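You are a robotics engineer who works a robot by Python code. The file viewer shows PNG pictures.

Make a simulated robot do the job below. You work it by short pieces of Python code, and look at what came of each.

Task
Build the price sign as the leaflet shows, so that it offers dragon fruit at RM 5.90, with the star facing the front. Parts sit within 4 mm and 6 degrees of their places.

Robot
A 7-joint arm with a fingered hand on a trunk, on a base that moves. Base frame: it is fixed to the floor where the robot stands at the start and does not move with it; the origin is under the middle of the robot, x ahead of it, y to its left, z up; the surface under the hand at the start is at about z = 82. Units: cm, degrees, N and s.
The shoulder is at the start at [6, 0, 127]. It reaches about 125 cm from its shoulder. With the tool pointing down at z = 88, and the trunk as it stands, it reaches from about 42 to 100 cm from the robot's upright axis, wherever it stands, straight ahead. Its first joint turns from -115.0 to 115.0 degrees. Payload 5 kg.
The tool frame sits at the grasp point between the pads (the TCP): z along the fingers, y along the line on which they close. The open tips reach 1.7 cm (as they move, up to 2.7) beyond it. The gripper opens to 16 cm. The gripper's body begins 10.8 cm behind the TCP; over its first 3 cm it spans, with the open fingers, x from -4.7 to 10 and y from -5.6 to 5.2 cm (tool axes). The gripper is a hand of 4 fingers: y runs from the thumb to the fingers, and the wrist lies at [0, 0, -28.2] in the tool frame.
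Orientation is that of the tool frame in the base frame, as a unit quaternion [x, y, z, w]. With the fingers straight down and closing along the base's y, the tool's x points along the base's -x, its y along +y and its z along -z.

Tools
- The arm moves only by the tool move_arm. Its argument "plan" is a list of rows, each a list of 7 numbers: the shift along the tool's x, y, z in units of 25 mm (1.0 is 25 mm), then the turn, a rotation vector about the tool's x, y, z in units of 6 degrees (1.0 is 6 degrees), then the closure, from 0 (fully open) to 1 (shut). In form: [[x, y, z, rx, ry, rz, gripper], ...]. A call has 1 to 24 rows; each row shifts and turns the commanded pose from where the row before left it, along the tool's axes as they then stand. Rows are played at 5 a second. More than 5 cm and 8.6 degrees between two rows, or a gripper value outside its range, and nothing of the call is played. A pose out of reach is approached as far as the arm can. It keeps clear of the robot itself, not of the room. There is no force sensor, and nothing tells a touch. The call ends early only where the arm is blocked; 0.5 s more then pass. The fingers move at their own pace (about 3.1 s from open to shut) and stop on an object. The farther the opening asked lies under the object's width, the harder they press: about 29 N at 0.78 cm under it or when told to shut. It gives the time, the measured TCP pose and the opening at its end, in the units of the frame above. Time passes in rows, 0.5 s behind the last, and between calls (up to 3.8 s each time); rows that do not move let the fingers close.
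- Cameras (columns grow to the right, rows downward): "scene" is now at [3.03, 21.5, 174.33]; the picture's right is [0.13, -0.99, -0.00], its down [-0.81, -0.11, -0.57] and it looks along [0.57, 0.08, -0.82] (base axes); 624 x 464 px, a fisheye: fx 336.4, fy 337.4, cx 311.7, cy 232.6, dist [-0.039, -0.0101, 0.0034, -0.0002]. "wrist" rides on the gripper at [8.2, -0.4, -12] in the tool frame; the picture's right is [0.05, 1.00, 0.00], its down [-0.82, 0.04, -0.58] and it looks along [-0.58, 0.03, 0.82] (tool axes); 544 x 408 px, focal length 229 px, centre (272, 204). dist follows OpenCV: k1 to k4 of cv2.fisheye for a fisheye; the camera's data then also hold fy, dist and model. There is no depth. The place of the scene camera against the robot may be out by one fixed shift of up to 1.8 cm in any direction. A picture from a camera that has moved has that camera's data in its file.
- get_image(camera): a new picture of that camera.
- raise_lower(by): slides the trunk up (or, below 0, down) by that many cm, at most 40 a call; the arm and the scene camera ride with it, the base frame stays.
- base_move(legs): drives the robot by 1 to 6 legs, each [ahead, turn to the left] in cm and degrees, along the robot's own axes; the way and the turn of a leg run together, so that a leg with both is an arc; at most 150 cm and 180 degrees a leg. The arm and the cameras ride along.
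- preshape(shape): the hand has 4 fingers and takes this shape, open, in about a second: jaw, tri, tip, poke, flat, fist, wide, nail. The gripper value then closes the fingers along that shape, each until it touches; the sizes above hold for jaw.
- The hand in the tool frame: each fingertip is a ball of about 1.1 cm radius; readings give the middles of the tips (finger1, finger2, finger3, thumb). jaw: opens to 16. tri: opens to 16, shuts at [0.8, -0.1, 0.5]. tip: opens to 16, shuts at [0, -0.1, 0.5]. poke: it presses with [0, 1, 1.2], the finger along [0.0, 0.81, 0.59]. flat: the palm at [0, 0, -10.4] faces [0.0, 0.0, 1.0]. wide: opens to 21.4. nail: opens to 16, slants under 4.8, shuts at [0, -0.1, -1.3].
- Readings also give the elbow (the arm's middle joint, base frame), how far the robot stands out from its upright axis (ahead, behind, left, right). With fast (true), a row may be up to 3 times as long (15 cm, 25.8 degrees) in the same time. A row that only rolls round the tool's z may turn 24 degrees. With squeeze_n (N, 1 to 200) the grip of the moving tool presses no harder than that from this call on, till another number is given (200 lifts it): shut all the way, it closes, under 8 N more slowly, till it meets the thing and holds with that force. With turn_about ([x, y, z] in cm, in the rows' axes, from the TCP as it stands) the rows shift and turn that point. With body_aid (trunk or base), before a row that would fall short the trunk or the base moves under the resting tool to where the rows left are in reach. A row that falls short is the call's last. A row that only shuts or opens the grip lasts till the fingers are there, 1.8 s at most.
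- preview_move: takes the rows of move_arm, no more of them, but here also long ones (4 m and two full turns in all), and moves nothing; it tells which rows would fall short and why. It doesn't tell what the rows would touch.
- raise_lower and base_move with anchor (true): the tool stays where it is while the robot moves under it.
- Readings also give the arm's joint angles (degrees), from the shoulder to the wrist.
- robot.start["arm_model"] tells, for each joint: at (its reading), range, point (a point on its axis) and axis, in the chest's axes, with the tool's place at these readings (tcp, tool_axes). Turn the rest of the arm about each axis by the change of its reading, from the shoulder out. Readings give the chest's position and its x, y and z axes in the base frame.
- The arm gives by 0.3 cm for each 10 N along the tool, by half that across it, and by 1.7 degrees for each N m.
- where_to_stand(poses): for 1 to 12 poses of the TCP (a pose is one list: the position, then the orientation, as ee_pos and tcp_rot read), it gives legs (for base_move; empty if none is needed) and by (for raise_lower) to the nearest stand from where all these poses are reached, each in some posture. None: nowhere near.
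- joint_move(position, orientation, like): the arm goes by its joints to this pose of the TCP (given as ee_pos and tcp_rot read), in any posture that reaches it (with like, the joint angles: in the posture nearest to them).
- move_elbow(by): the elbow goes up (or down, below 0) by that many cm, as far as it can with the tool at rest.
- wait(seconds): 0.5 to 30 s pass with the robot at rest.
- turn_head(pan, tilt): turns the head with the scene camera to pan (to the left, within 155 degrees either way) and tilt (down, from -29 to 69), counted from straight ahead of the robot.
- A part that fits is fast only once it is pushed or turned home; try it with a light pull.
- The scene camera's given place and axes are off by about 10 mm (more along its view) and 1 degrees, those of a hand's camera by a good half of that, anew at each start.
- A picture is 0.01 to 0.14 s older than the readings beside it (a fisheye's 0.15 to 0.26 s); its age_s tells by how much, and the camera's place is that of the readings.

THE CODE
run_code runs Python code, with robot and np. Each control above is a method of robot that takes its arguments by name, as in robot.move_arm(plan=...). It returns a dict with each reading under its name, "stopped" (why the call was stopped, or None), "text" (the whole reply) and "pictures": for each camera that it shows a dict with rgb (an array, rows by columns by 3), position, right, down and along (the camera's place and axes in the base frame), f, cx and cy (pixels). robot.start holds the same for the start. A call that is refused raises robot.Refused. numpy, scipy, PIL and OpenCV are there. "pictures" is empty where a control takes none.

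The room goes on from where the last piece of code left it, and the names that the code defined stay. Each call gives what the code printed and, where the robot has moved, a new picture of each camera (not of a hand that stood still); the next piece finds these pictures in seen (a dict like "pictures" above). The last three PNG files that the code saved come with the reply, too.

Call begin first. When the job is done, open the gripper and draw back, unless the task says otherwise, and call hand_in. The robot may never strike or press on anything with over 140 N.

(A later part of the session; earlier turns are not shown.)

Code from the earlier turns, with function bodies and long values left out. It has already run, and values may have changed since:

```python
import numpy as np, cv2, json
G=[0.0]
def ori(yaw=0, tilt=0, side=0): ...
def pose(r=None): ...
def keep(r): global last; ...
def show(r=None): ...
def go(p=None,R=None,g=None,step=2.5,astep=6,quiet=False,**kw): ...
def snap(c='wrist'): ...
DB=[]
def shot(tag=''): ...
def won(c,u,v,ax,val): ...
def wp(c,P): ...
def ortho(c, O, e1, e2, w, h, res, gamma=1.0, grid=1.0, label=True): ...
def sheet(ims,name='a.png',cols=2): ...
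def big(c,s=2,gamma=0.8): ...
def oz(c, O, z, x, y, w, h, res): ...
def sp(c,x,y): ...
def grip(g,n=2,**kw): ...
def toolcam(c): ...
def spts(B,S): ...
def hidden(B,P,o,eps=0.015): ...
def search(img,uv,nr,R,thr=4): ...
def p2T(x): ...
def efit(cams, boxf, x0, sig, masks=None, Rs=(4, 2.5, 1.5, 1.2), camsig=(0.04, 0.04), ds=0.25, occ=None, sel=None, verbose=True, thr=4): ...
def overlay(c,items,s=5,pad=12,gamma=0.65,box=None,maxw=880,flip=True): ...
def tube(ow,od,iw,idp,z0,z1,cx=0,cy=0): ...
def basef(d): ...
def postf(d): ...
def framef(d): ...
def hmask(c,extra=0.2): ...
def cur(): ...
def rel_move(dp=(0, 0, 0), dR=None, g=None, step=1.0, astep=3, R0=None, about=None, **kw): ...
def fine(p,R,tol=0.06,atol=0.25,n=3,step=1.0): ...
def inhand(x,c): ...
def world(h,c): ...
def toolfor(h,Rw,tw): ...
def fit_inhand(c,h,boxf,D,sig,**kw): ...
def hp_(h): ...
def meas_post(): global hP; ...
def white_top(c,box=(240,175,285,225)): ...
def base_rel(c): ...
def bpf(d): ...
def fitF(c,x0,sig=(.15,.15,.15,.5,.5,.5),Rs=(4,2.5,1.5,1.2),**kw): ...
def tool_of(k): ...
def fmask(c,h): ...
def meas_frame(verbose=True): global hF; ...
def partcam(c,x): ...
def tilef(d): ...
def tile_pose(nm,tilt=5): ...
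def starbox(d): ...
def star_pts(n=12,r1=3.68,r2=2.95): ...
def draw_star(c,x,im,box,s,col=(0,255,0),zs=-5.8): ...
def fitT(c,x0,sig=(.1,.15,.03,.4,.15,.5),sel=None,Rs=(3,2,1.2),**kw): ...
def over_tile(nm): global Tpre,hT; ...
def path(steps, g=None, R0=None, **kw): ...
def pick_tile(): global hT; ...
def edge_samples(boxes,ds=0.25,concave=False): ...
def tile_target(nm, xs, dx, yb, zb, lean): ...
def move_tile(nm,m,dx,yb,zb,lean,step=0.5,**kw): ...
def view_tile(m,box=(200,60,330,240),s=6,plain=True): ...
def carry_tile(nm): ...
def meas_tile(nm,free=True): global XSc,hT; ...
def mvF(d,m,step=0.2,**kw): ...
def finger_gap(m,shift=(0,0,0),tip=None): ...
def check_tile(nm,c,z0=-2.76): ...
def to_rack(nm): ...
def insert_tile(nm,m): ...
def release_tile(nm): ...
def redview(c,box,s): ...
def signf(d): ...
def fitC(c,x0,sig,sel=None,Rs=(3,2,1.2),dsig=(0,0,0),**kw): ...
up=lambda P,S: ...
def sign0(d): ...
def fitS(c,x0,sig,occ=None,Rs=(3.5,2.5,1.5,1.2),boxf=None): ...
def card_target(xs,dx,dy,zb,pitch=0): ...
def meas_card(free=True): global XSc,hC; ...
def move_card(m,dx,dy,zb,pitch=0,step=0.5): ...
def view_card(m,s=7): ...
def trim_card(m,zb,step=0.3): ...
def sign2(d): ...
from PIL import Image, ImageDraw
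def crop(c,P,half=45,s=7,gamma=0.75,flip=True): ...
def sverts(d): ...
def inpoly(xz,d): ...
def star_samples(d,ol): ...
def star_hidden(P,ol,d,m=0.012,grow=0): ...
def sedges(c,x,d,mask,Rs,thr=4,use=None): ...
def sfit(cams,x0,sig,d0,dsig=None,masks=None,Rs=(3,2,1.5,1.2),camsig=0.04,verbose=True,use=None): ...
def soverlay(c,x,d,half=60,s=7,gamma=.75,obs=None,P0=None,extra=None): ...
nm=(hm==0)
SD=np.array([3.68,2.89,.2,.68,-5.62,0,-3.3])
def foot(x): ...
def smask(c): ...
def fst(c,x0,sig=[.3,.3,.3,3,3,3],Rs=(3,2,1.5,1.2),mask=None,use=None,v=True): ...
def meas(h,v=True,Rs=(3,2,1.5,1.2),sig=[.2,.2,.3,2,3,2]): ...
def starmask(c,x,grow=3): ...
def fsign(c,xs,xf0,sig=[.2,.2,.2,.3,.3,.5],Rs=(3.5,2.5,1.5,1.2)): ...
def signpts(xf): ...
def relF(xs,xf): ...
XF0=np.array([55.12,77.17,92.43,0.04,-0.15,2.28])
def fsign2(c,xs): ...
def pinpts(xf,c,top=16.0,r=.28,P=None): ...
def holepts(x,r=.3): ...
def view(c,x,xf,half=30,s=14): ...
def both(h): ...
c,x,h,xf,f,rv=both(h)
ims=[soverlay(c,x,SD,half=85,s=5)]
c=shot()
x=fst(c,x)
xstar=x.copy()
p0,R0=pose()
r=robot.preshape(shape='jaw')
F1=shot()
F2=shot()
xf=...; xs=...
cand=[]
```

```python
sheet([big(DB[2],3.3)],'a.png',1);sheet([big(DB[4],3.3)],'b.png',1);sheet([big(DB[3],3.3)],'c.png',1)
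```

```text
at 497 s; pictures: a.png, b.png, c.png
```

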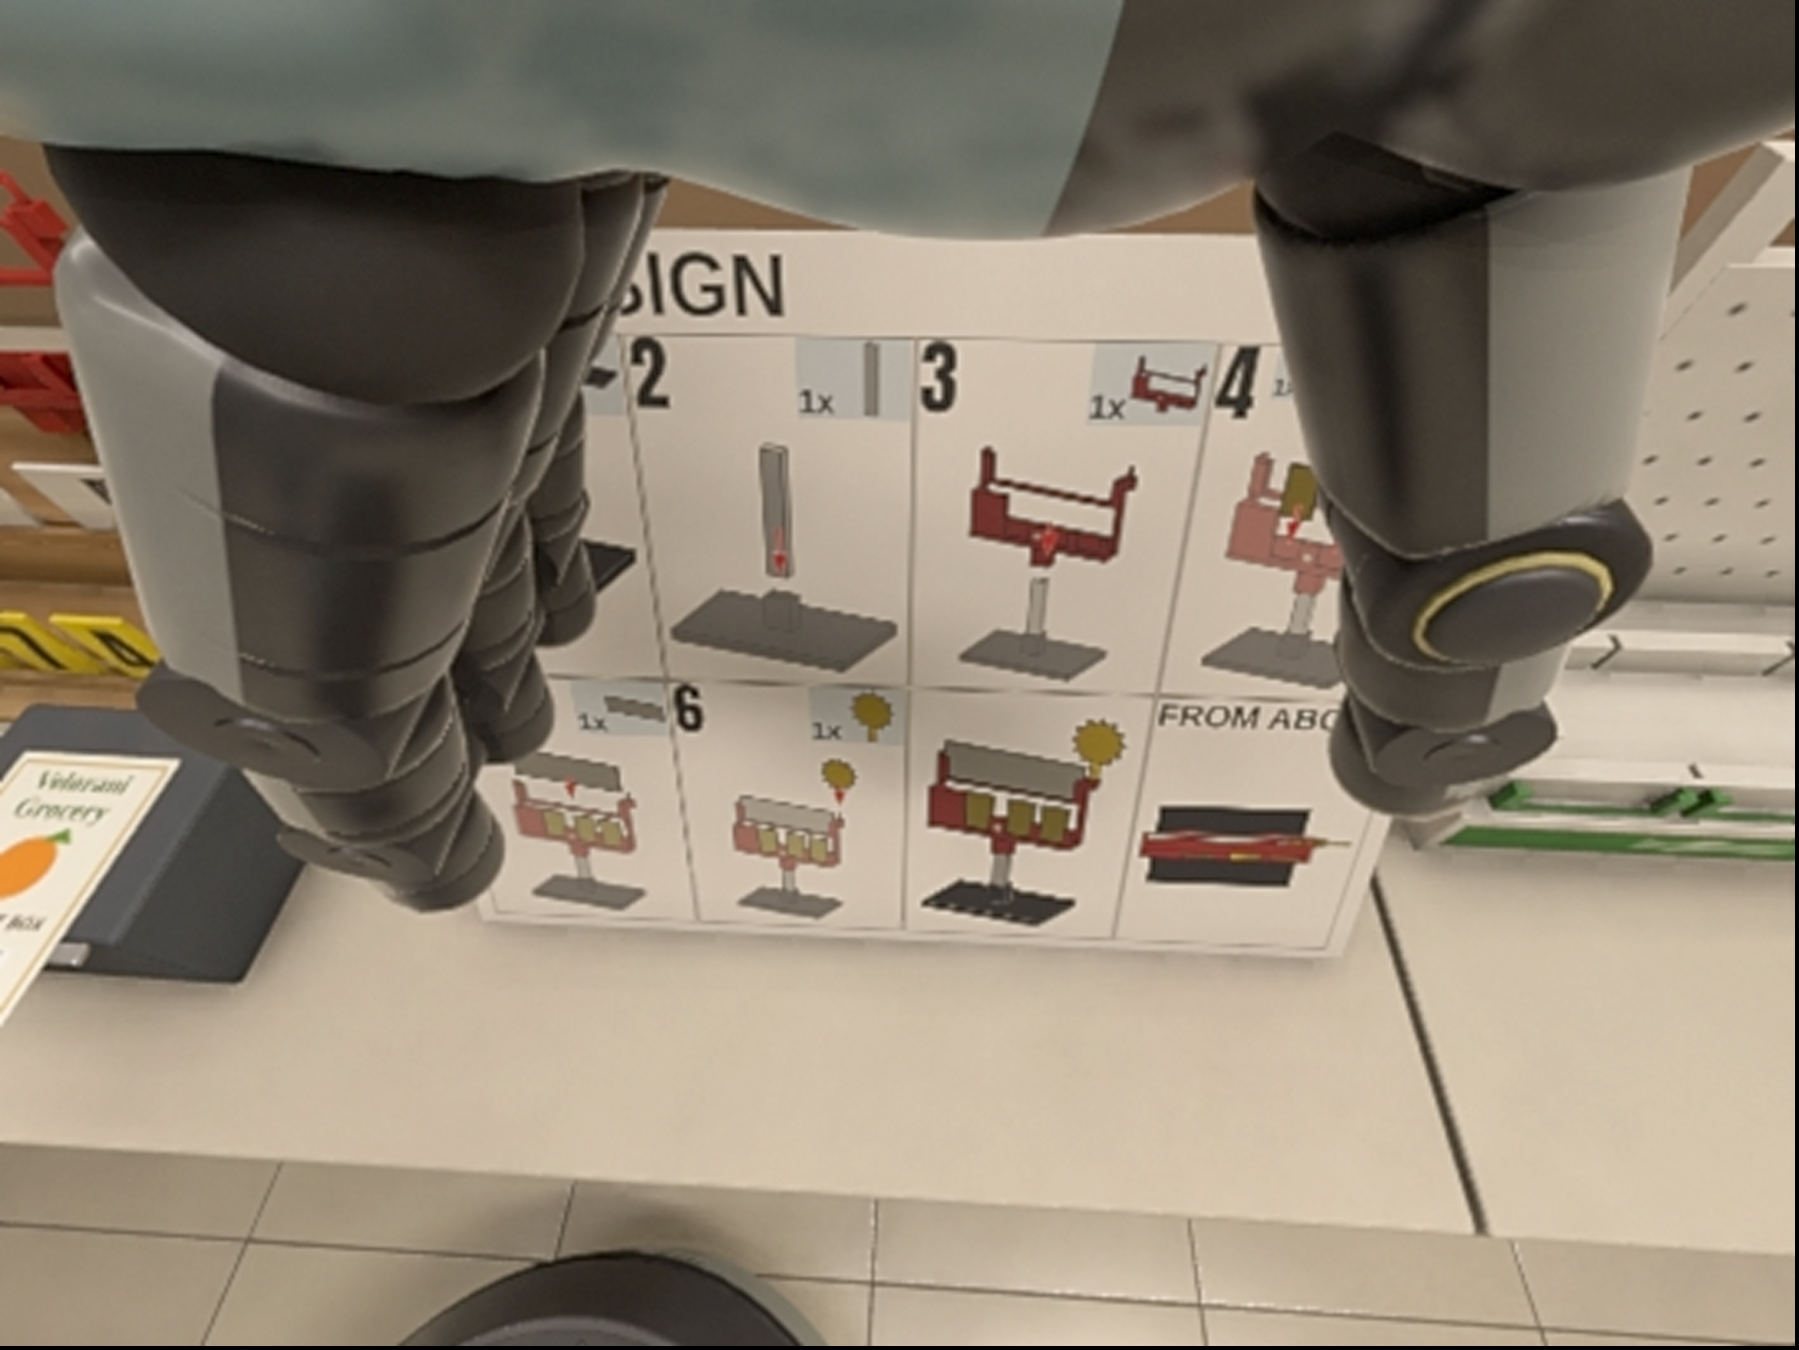

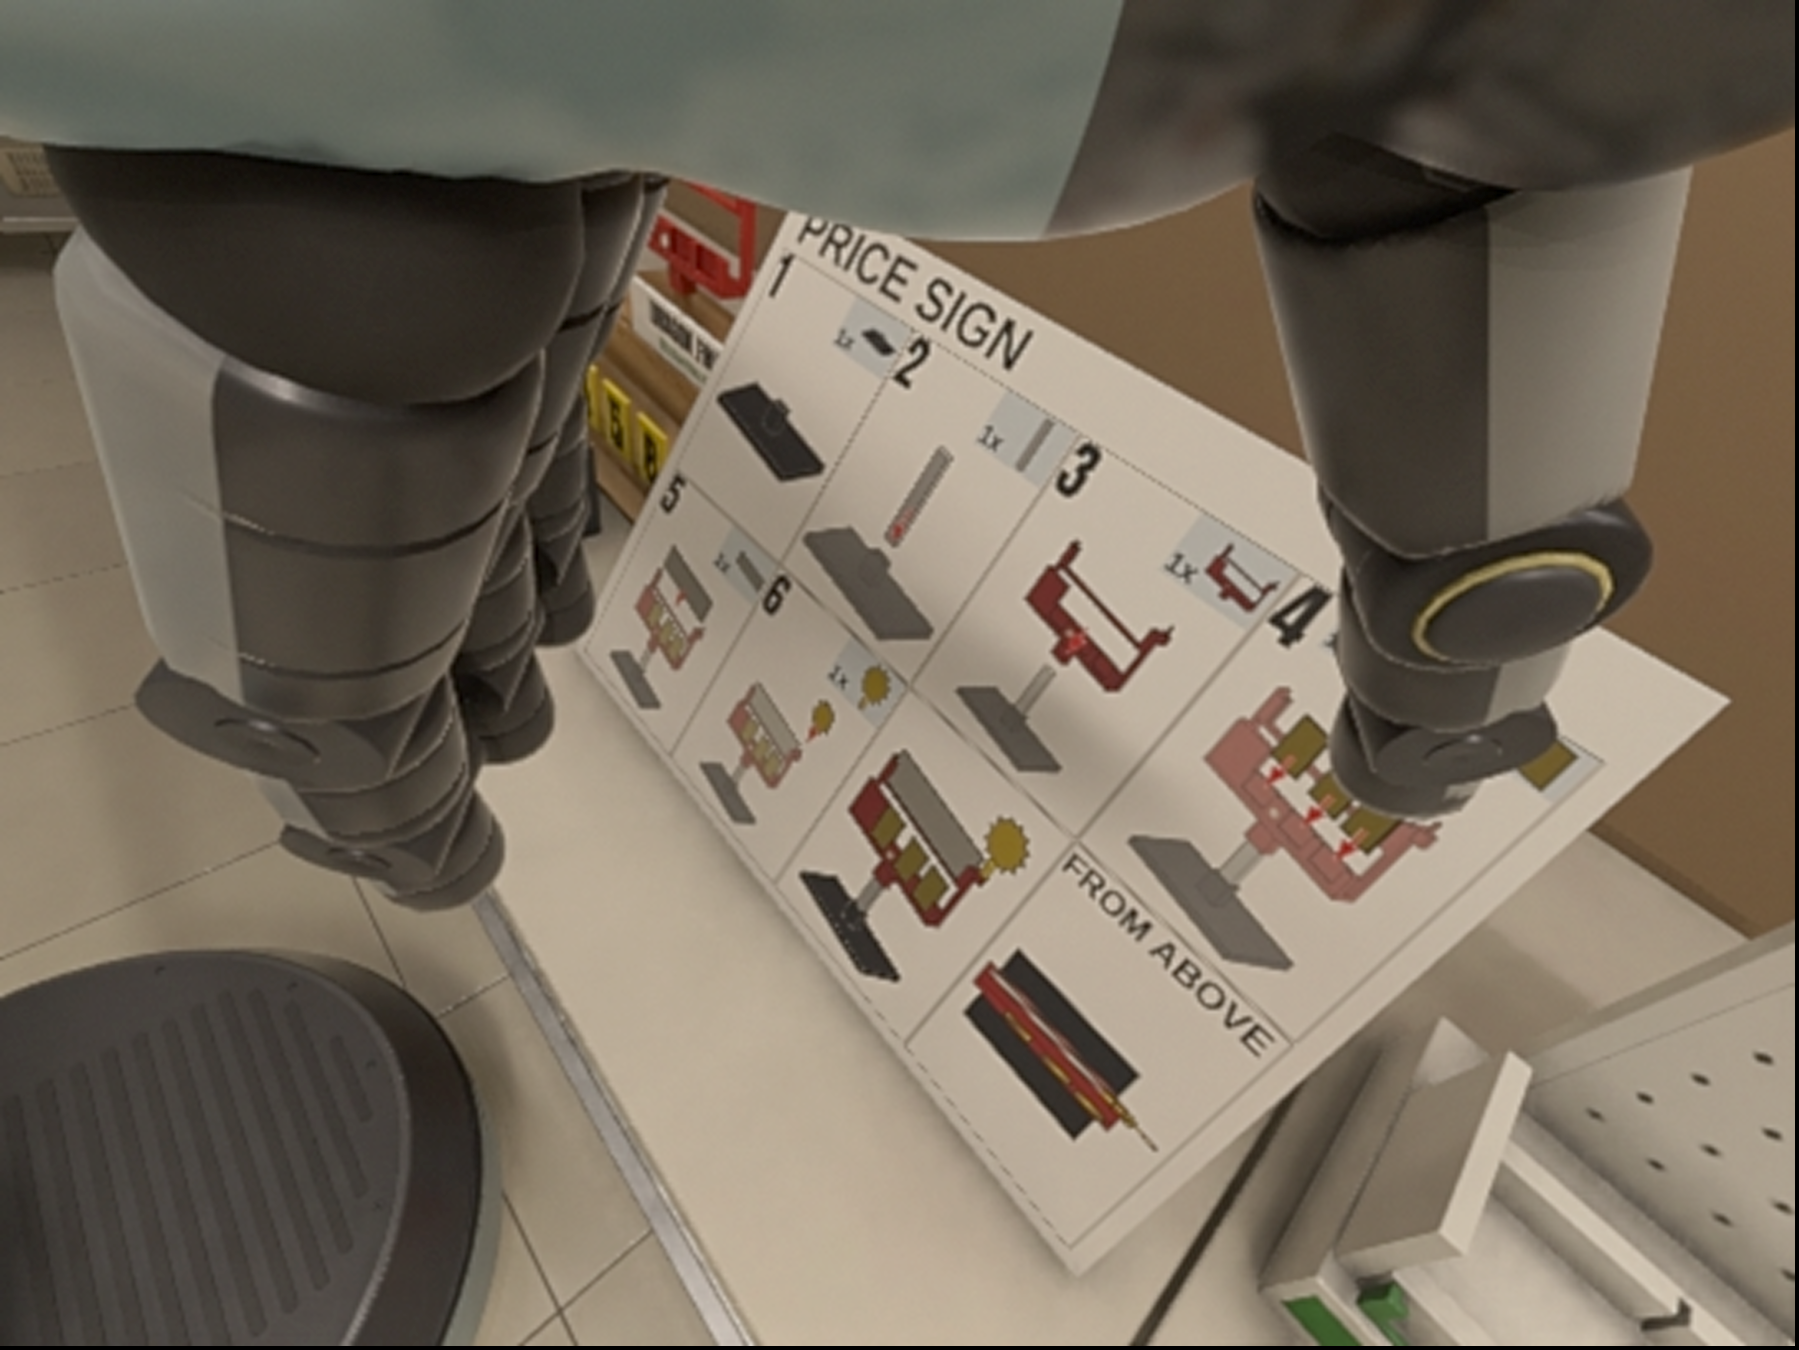

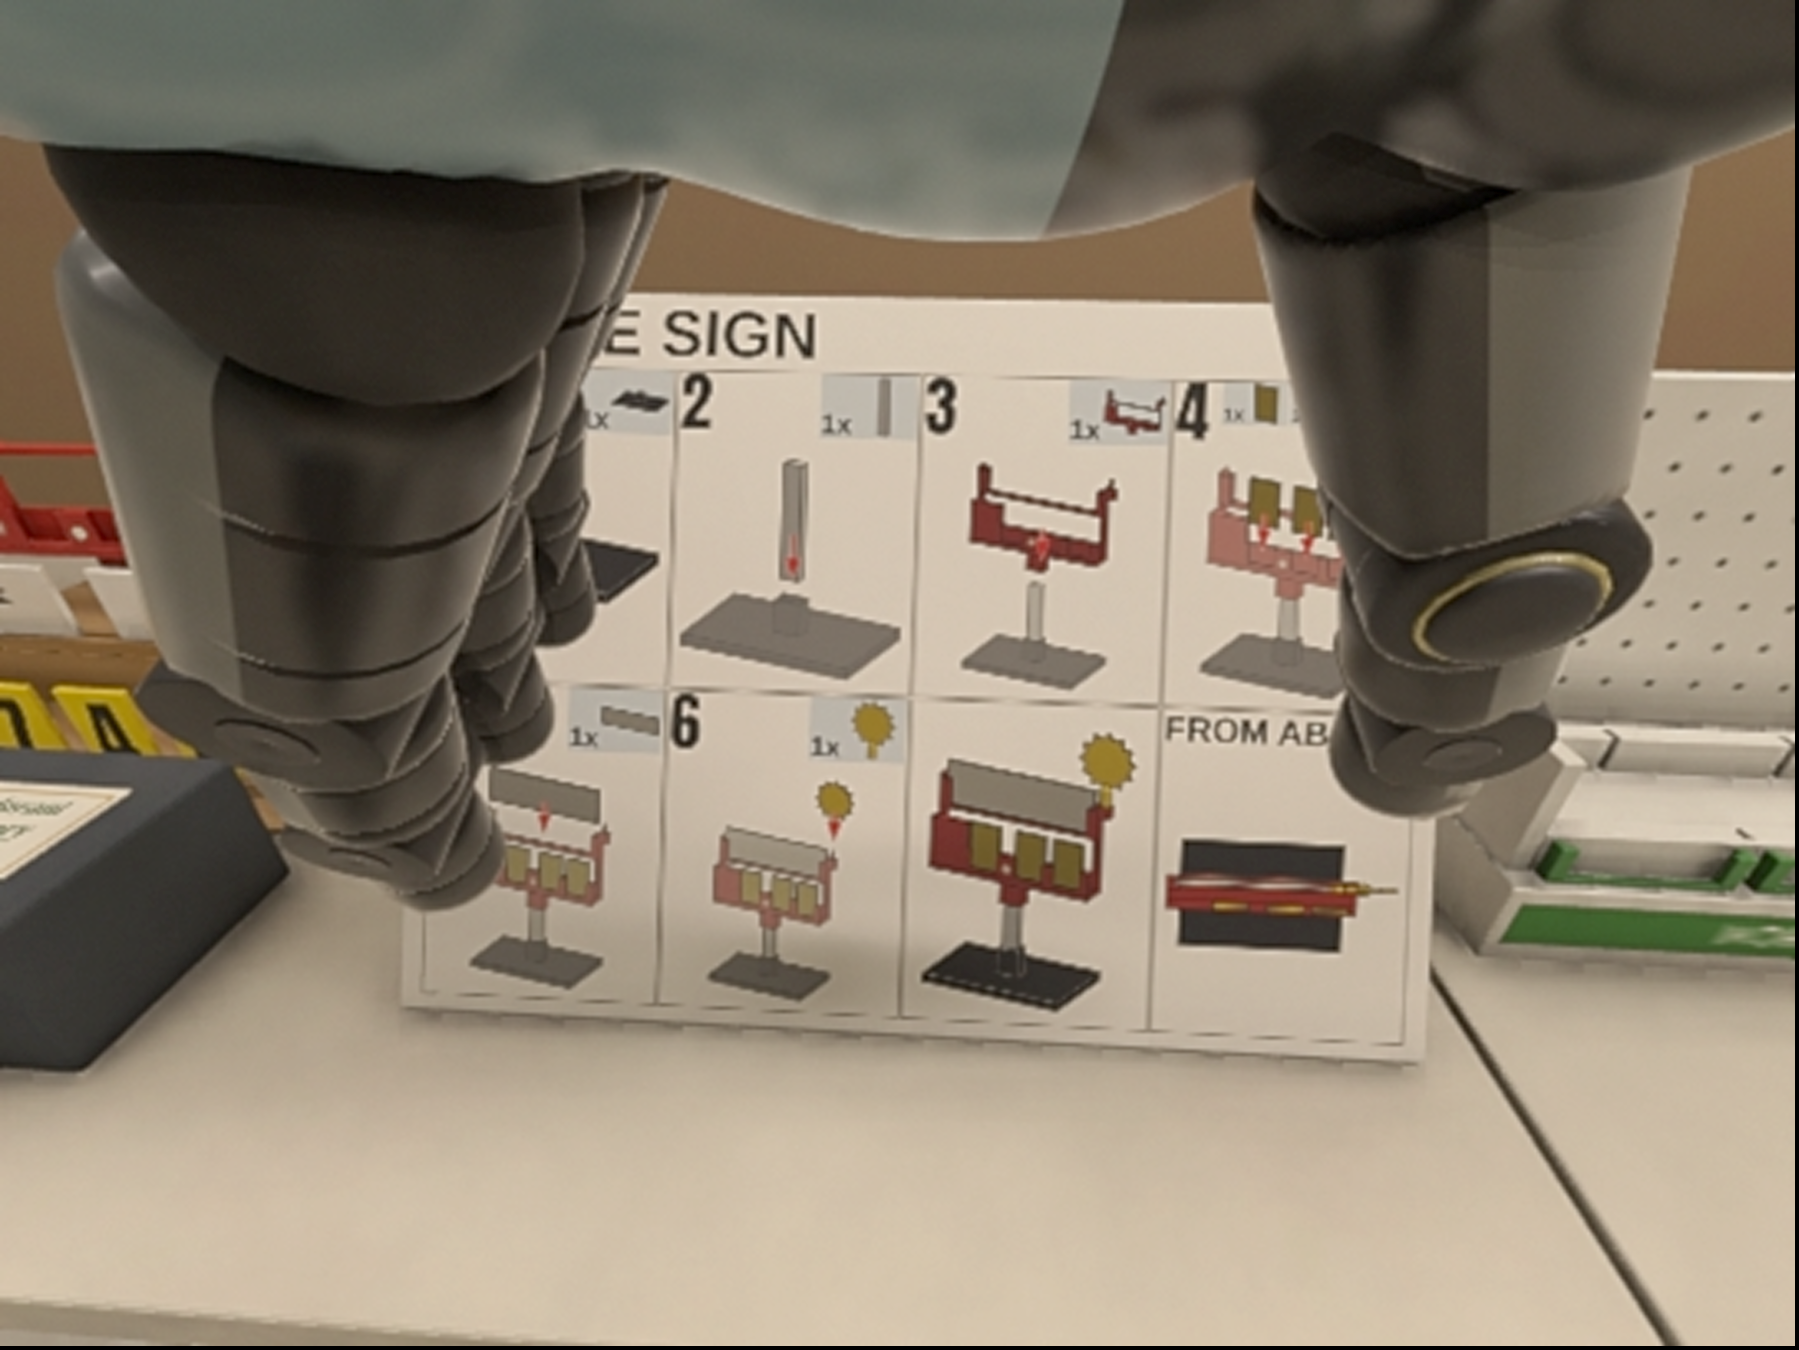

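```python
go([64,67,128],ori(0,30),step=2,quiet=True)
go([30,62,124],ori(0,15),quiet=True)
go([7,60,112],ori(0,8))
K1=shot()
sheet([big(K1,3)],'a.png',1)
for i,q in enumerate(DB):
    if isinstance(q,dict) and 'o' in q and q['o'][0]<15: print(i,np.round(q['o'],1),end='; ')
```

```text
t 505.4 tcp [  6.83  59.93 111.89] z [ 0.    0.14 -0.99] y [-1. -0. -0.] w 15.94 j [12.1, 45.5, 49.2, 112.6, -59.8, 43.0, -16.6] elbow [ 37.37  38.93 170.  ]
   err [-0.17 -0.07 -0.11] [ 0.02  0.27 -0.07]
0 [ 14.   54.1 122.9]; 17 [  1.9  77.  119. ]; 18 [ -8.   77.4 118.9]; 19 [ -2.1  73.3 118.8]; 20 [ -2.2  56.1 115.4]; 21 [ -2.1  57.3 104.5]; 22 [  6.   57.1 103.7]; 27 [  4.   44.1 109.1]; 28 [ -2.4  40.  101.6]; 29 [ -2.2  52.2 110.8]; 30 [  5.9  44.2 120.9]; 31 [  5.9  44.2 120.9]; 32 [  5.9  44.2 120.9]; 33 [  5.9  44.2 121. ]; 34 [  8.1  74.8 111.1]; 35 [  8.2  74.8 111.1]; 36 [  8.1  74.7 106.8]; 37 [  8.1  75.  106.5]; 38 [  8.1  75.  106.5]; 39 [  8.1  75.  106.5]; 40 [  8.1  74.9 111. ]; 66 [ -8.9  75.4 120.5]; 67 [ -8.8  75.3 111.6]; 68 [ -8.7  75.5 105.8]; 69 [ -8.8  75.6 102.6]; 70 [ -8.8  75.6 102.6]; 71 [ -8.9  75.6 102.5]; 72 [ -8.9  75.6 103.9]; 73 [ -8.9  75.7 107.6]; 74 [ -8.9  80.1 107.5]; 75 [ -5.8  80.8 107.7]; 76 [ -9.9  81.2 108.5]; 96 [ 13.8  55.1 106.7]; 104 [ 13.8  54.7 105.5]; 105 [ 13.8  55.  102.8]; 106 [ 13.8  54.8 101.4]; 107 [ 13.6  55.5 109. ]; 126 [-14.4  55.4 105.3]; 127 [-14.1  55.5 102.9]; 128 [-14.2  55.6 101.5]; 129 [-14.1  56.2 109.1]; 137 [ -2.8  55.4 105.8]; 138 [ -3.1  55.  102.7]; 139 [ -3.1  55.2 101.5]; 140 [ -3.1  55.1 101.4]; 141 [ -3.1  56.  108.9]; 152 [  9.3  62.5 108.8]; 153 [  9.1  62.7 104.8]; 154 [  9.1  62.6 104.8]; 155 [  9.1  62.6 104.8]; 156 [  9.1  62.5 112.2]; 157 [  6.   47.7 152.1]; 193 [  6.7  50.4 123.6];
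at 505 s; pictures: scene, wrist, a.png
```

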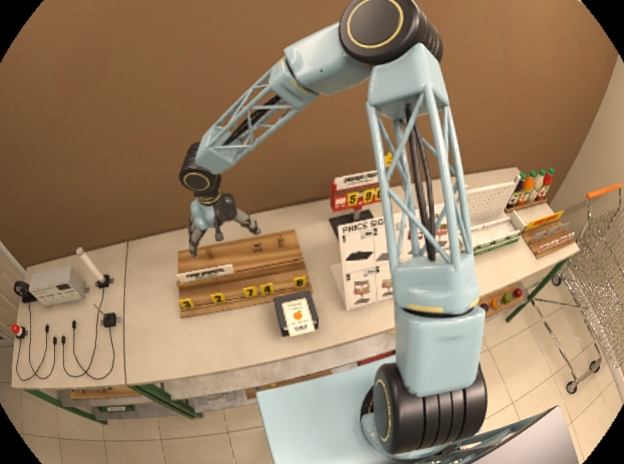

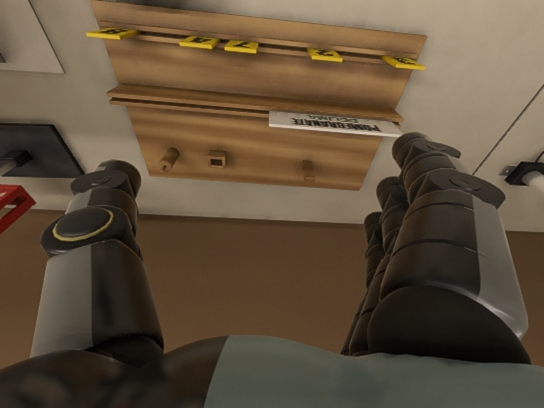

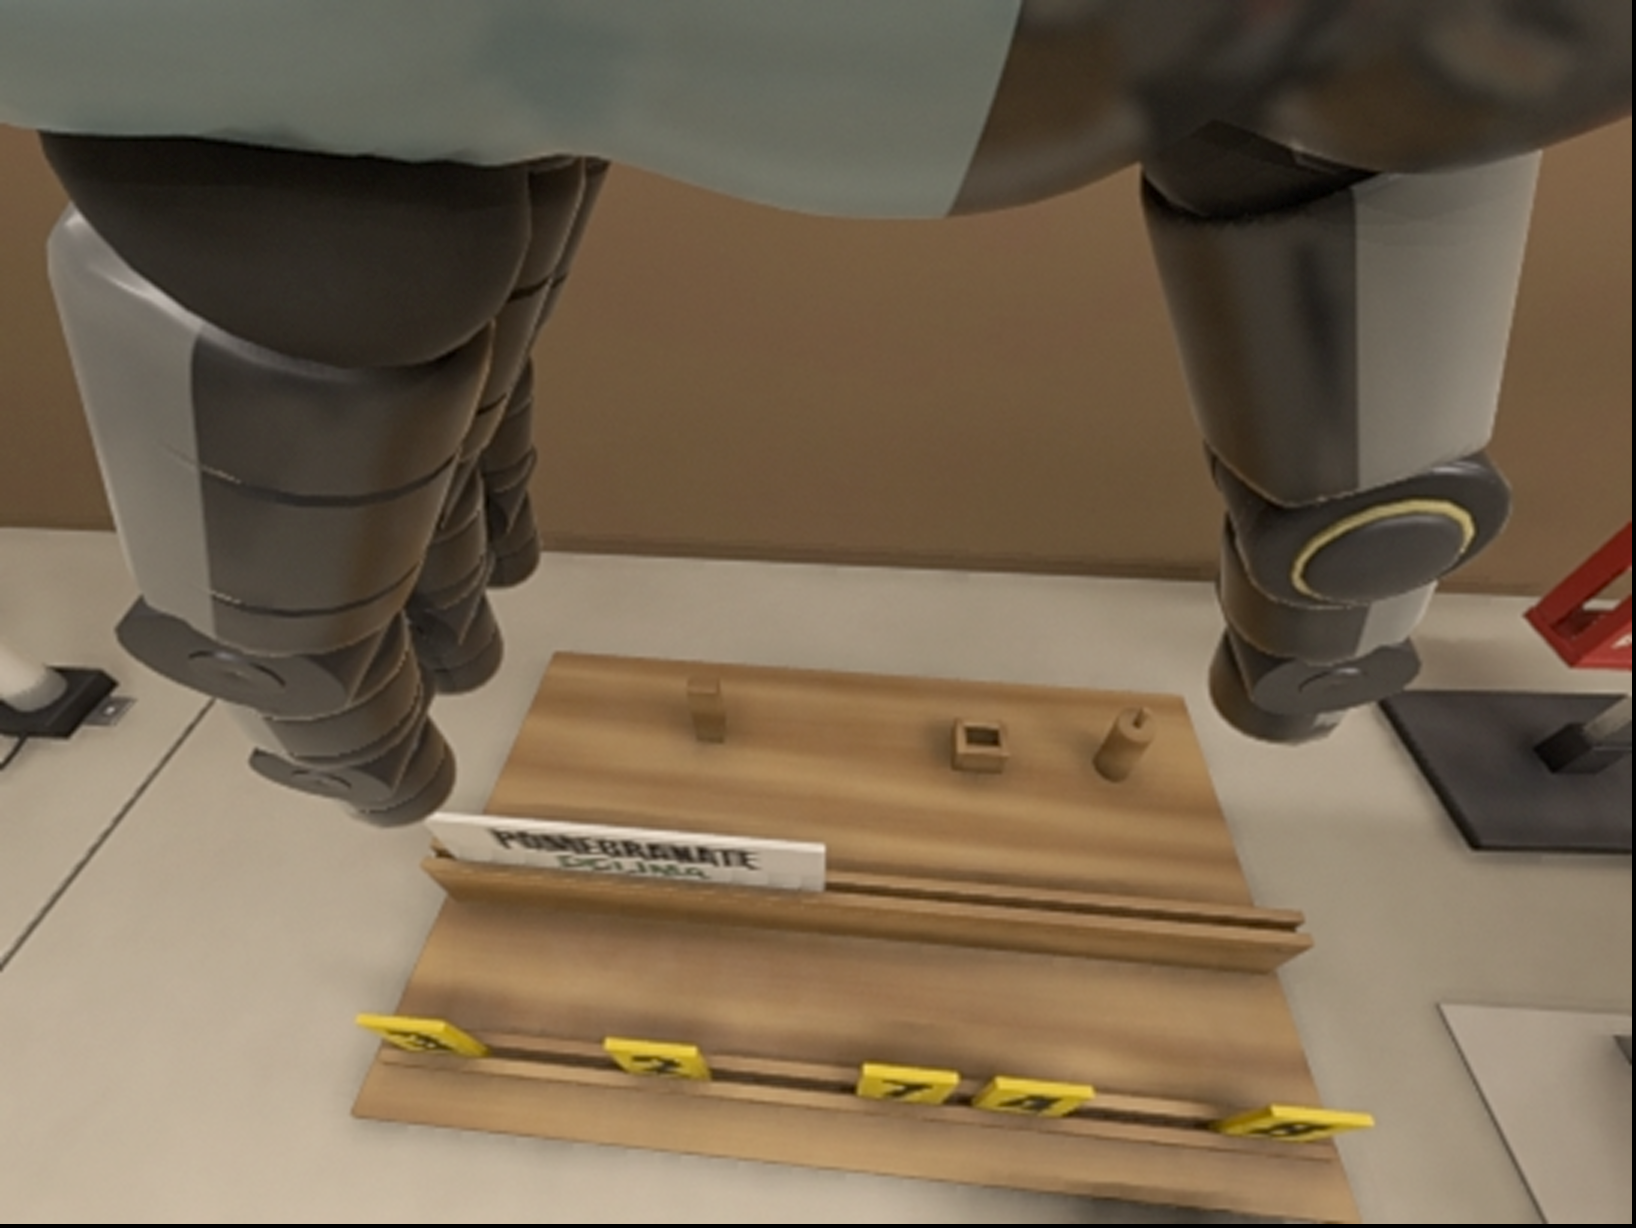

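```python
go([8,55,122],ori(0,8),quiet=True)
go([-5,45,124],ori(0,8))
r=robot.wait(seconds=4);keep(r)
sc=snap('scene');show()
im=Image.fromarray(sc['rgb'])
im.resize((1560,1160),Image.LANCZOS).save('a.png')
im.crop((310,135,430,255)).resize((960,960),Image.LANCZOS).save('b.png')
```

```text
t 509.1 tcp [ -4.89  45.17 124.34] z [-0.    0.13 -0.99] y [-1. -0.  0.] w 15.94 j [5.7, 31.6, 61.4, 118.4, -46.2, 49.7, -7.5] elbow [ 31.68  29.56 178.29]
   err [0.11 0.17 0.34] [ 0.27 -0.06 -0.09]
t 513.1 tcp [ -4.91  45.19 124.33] z [-0.    0.14 -0.99] y [-1. -0.  0.] w 15.94 j [5.8, 31.7, 61.5, 118.4, -46.1, 49.7, -7.7] elbow [ 31.51  29.53 178.15]
at 513 s; pictures: scene, wrist, a.png, b.png
```

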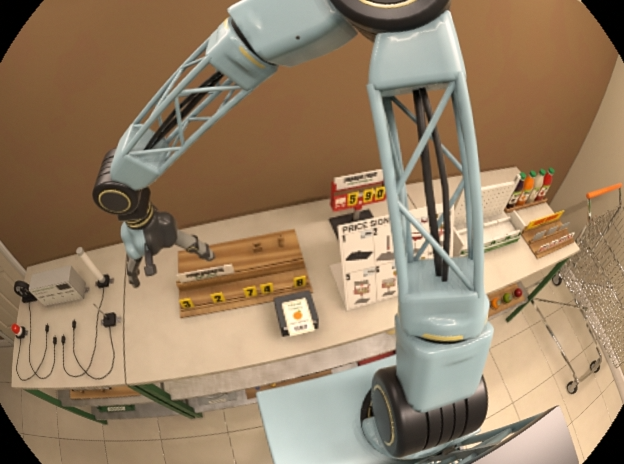

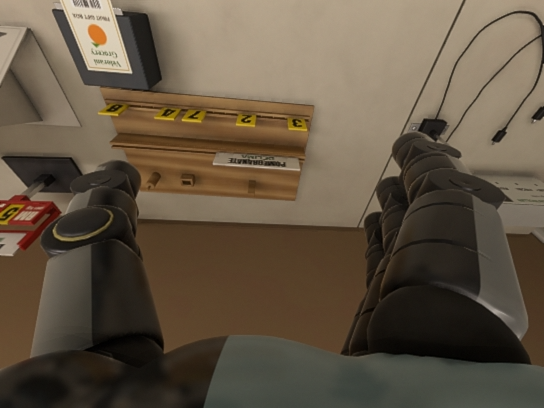

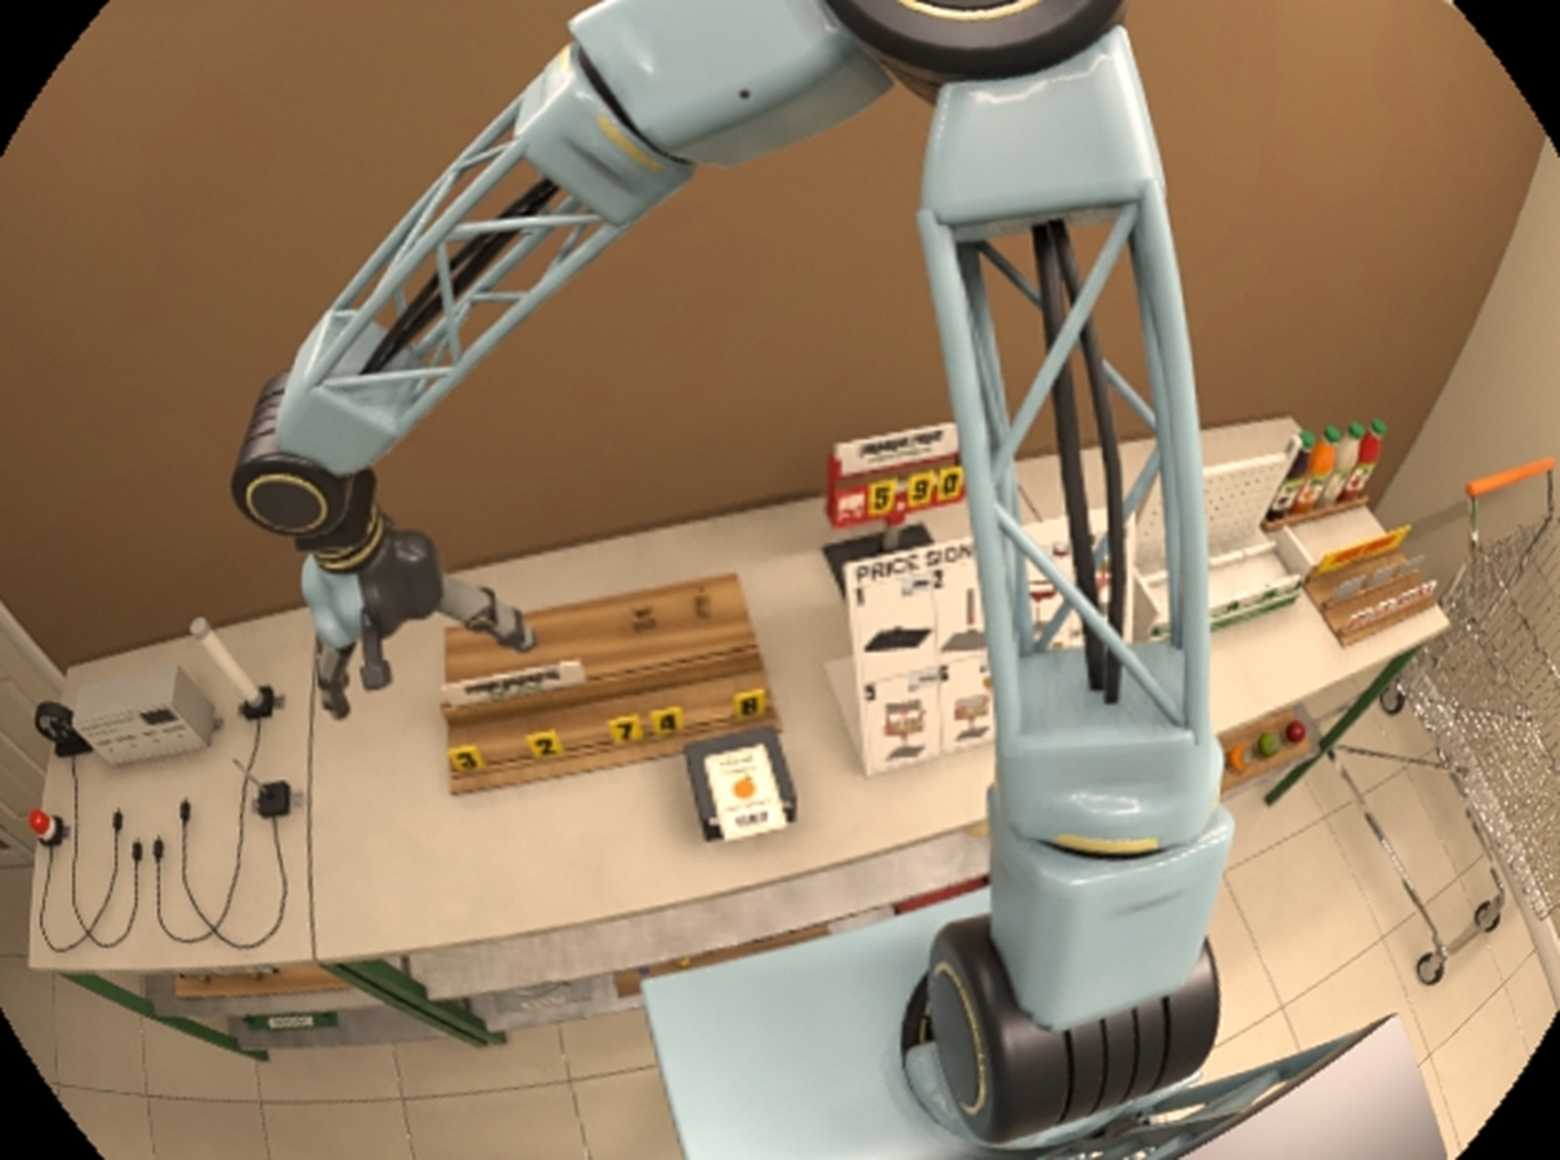

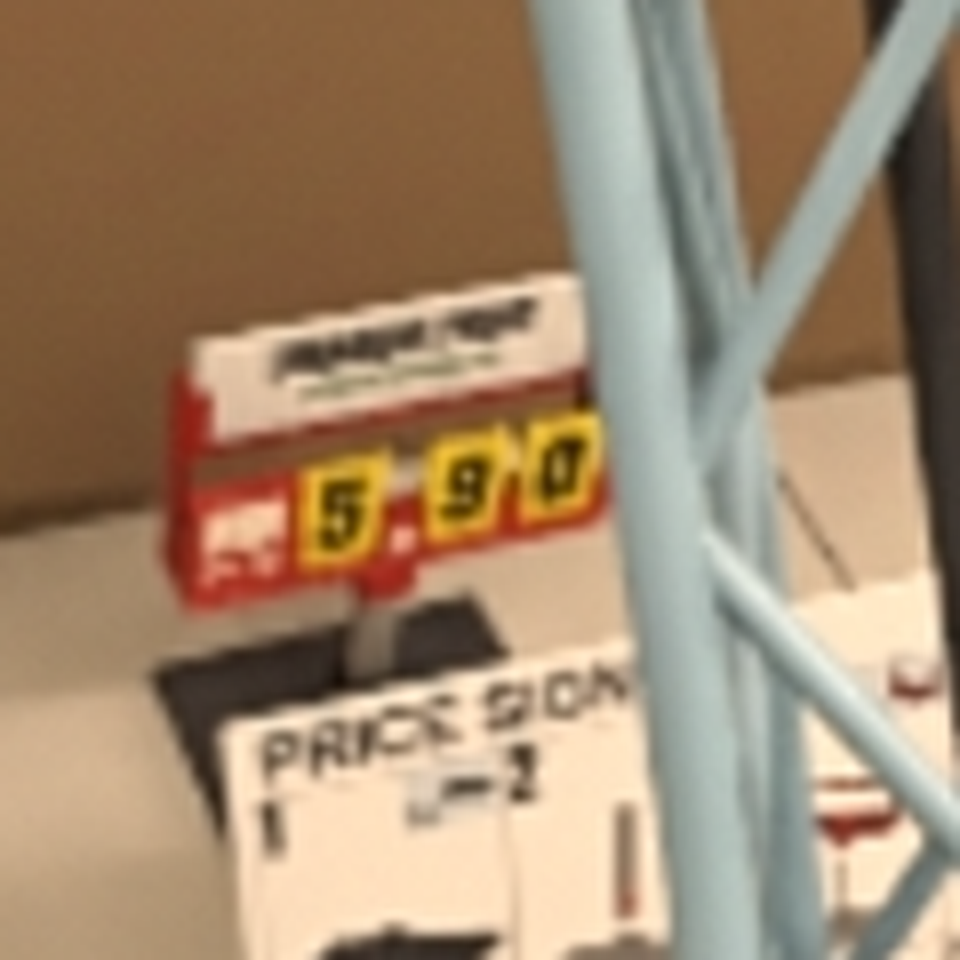

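```python
go([30,46,130],ori(0,8),quiet=True)
go([58,52,132],ori(0,20))
sc=snap('scene');F3=shot()
xs=fst(F3,xstar,mask=nm);xf=fsign(F3,xs,XF0,sig=[.3,.3,.3,1,1,1])[0][:6];relF(xs,xf)
sheet([big(F3,3)],'a.png',1)
```

```text
t 519.5 tcp [ 58.11  51.8  132.09] z [ 0.    0.34 -0.94] y [-1.  0. -0.] w 15.94 j [101.1, 39.7, 90.7, 124.2, -51.4, 45.4, -73.5] elbow [ 64.53  -0.38 175.29]
   err [ 0.11 -0.2   0.09] [-0.04  0.1   0.06]
star [ 66.    78.48 112.79  -0.9   -0.28   1.93] foot [ 66.03  78.39 107.17] n 200 kinds [92 43 30  8 14 13]
  sign [55.05 77.04 92.59 -1.02 -0.28  1.73]  foot-pin [ 0.01 -0.6  -1.41] rot [ 0.12 -0.    0.2 ]
at 520 s; pictures: scene, wrist, a.png
```

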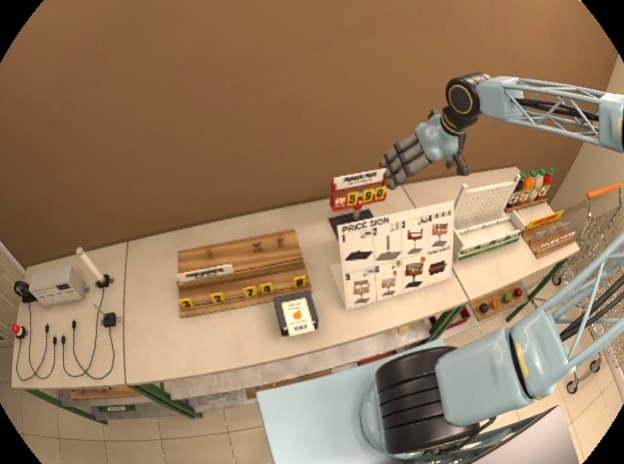

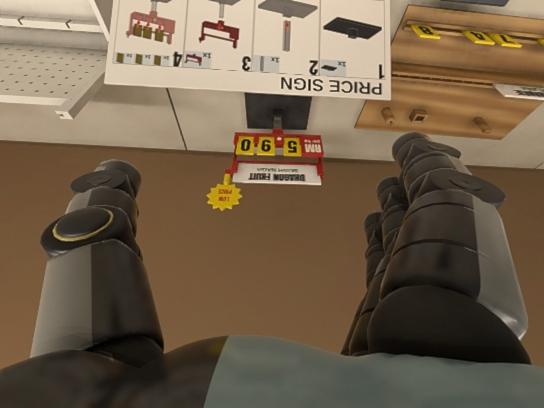

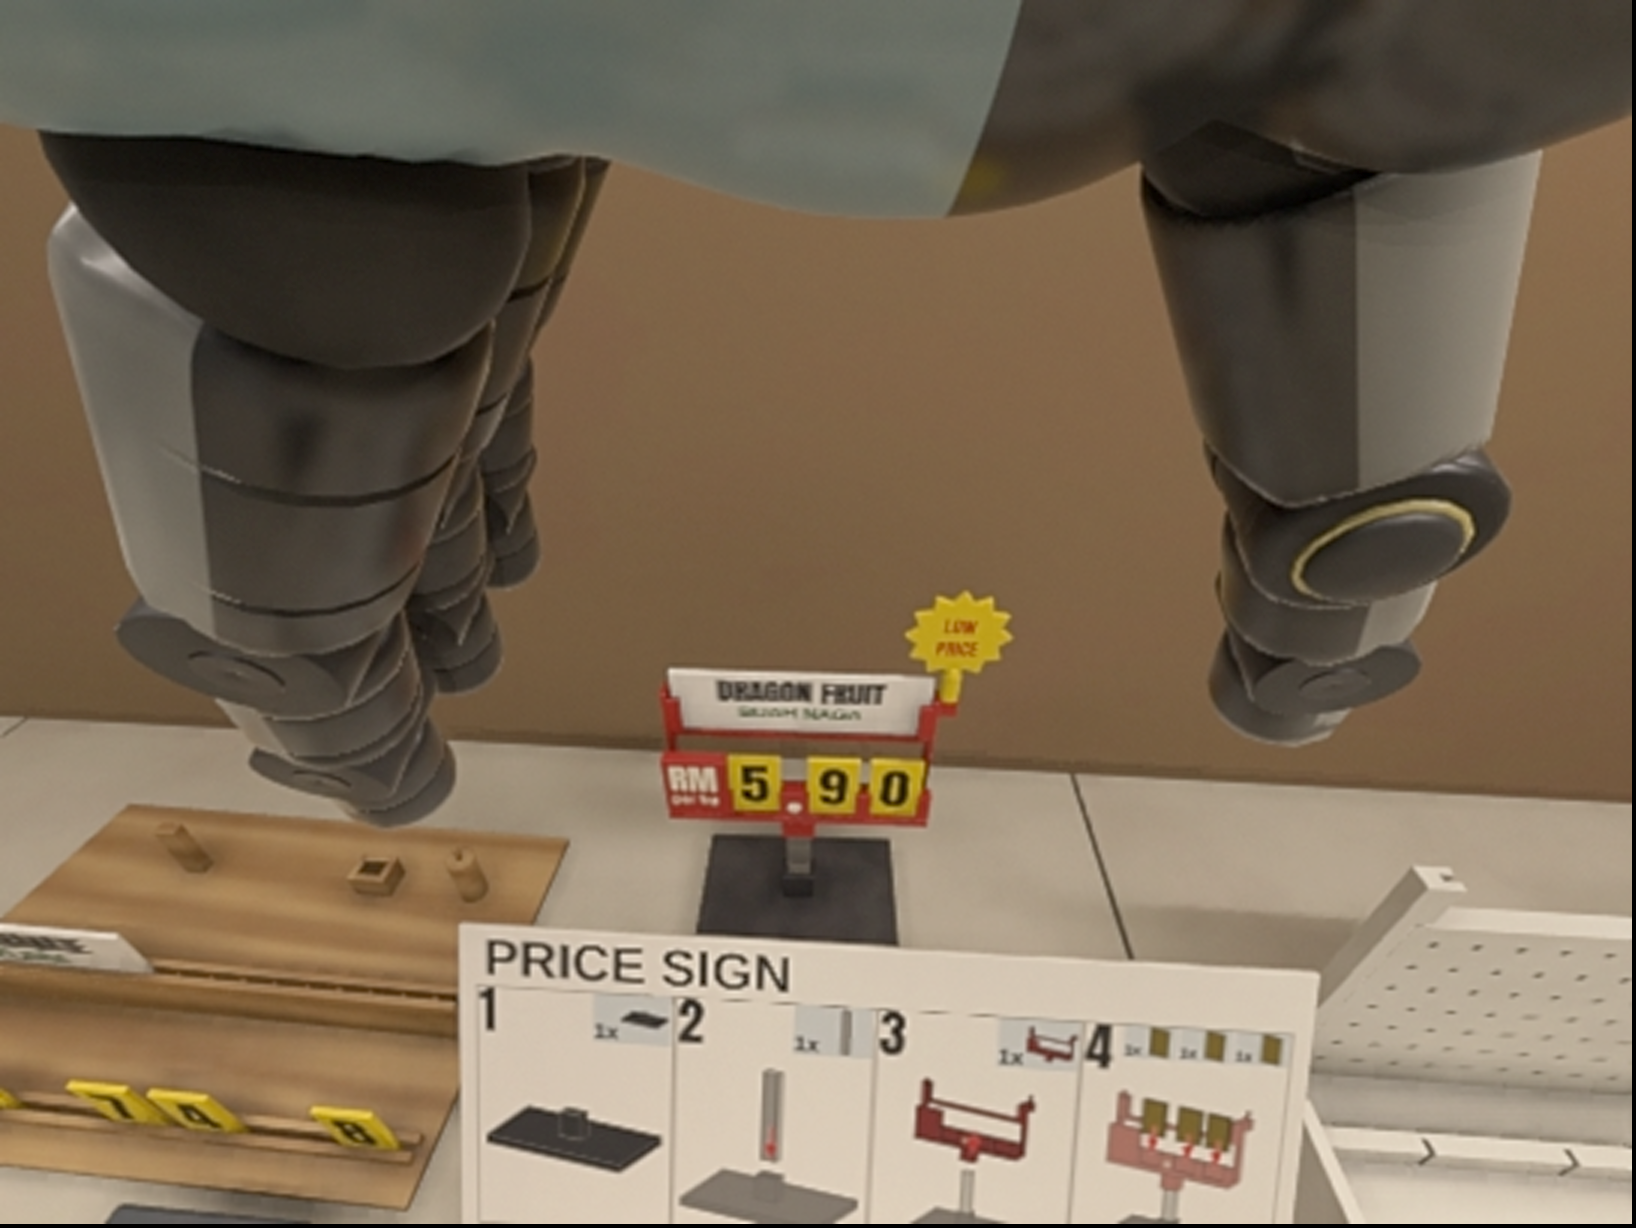

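Request:
hand_in()

```text
Handed in.
```

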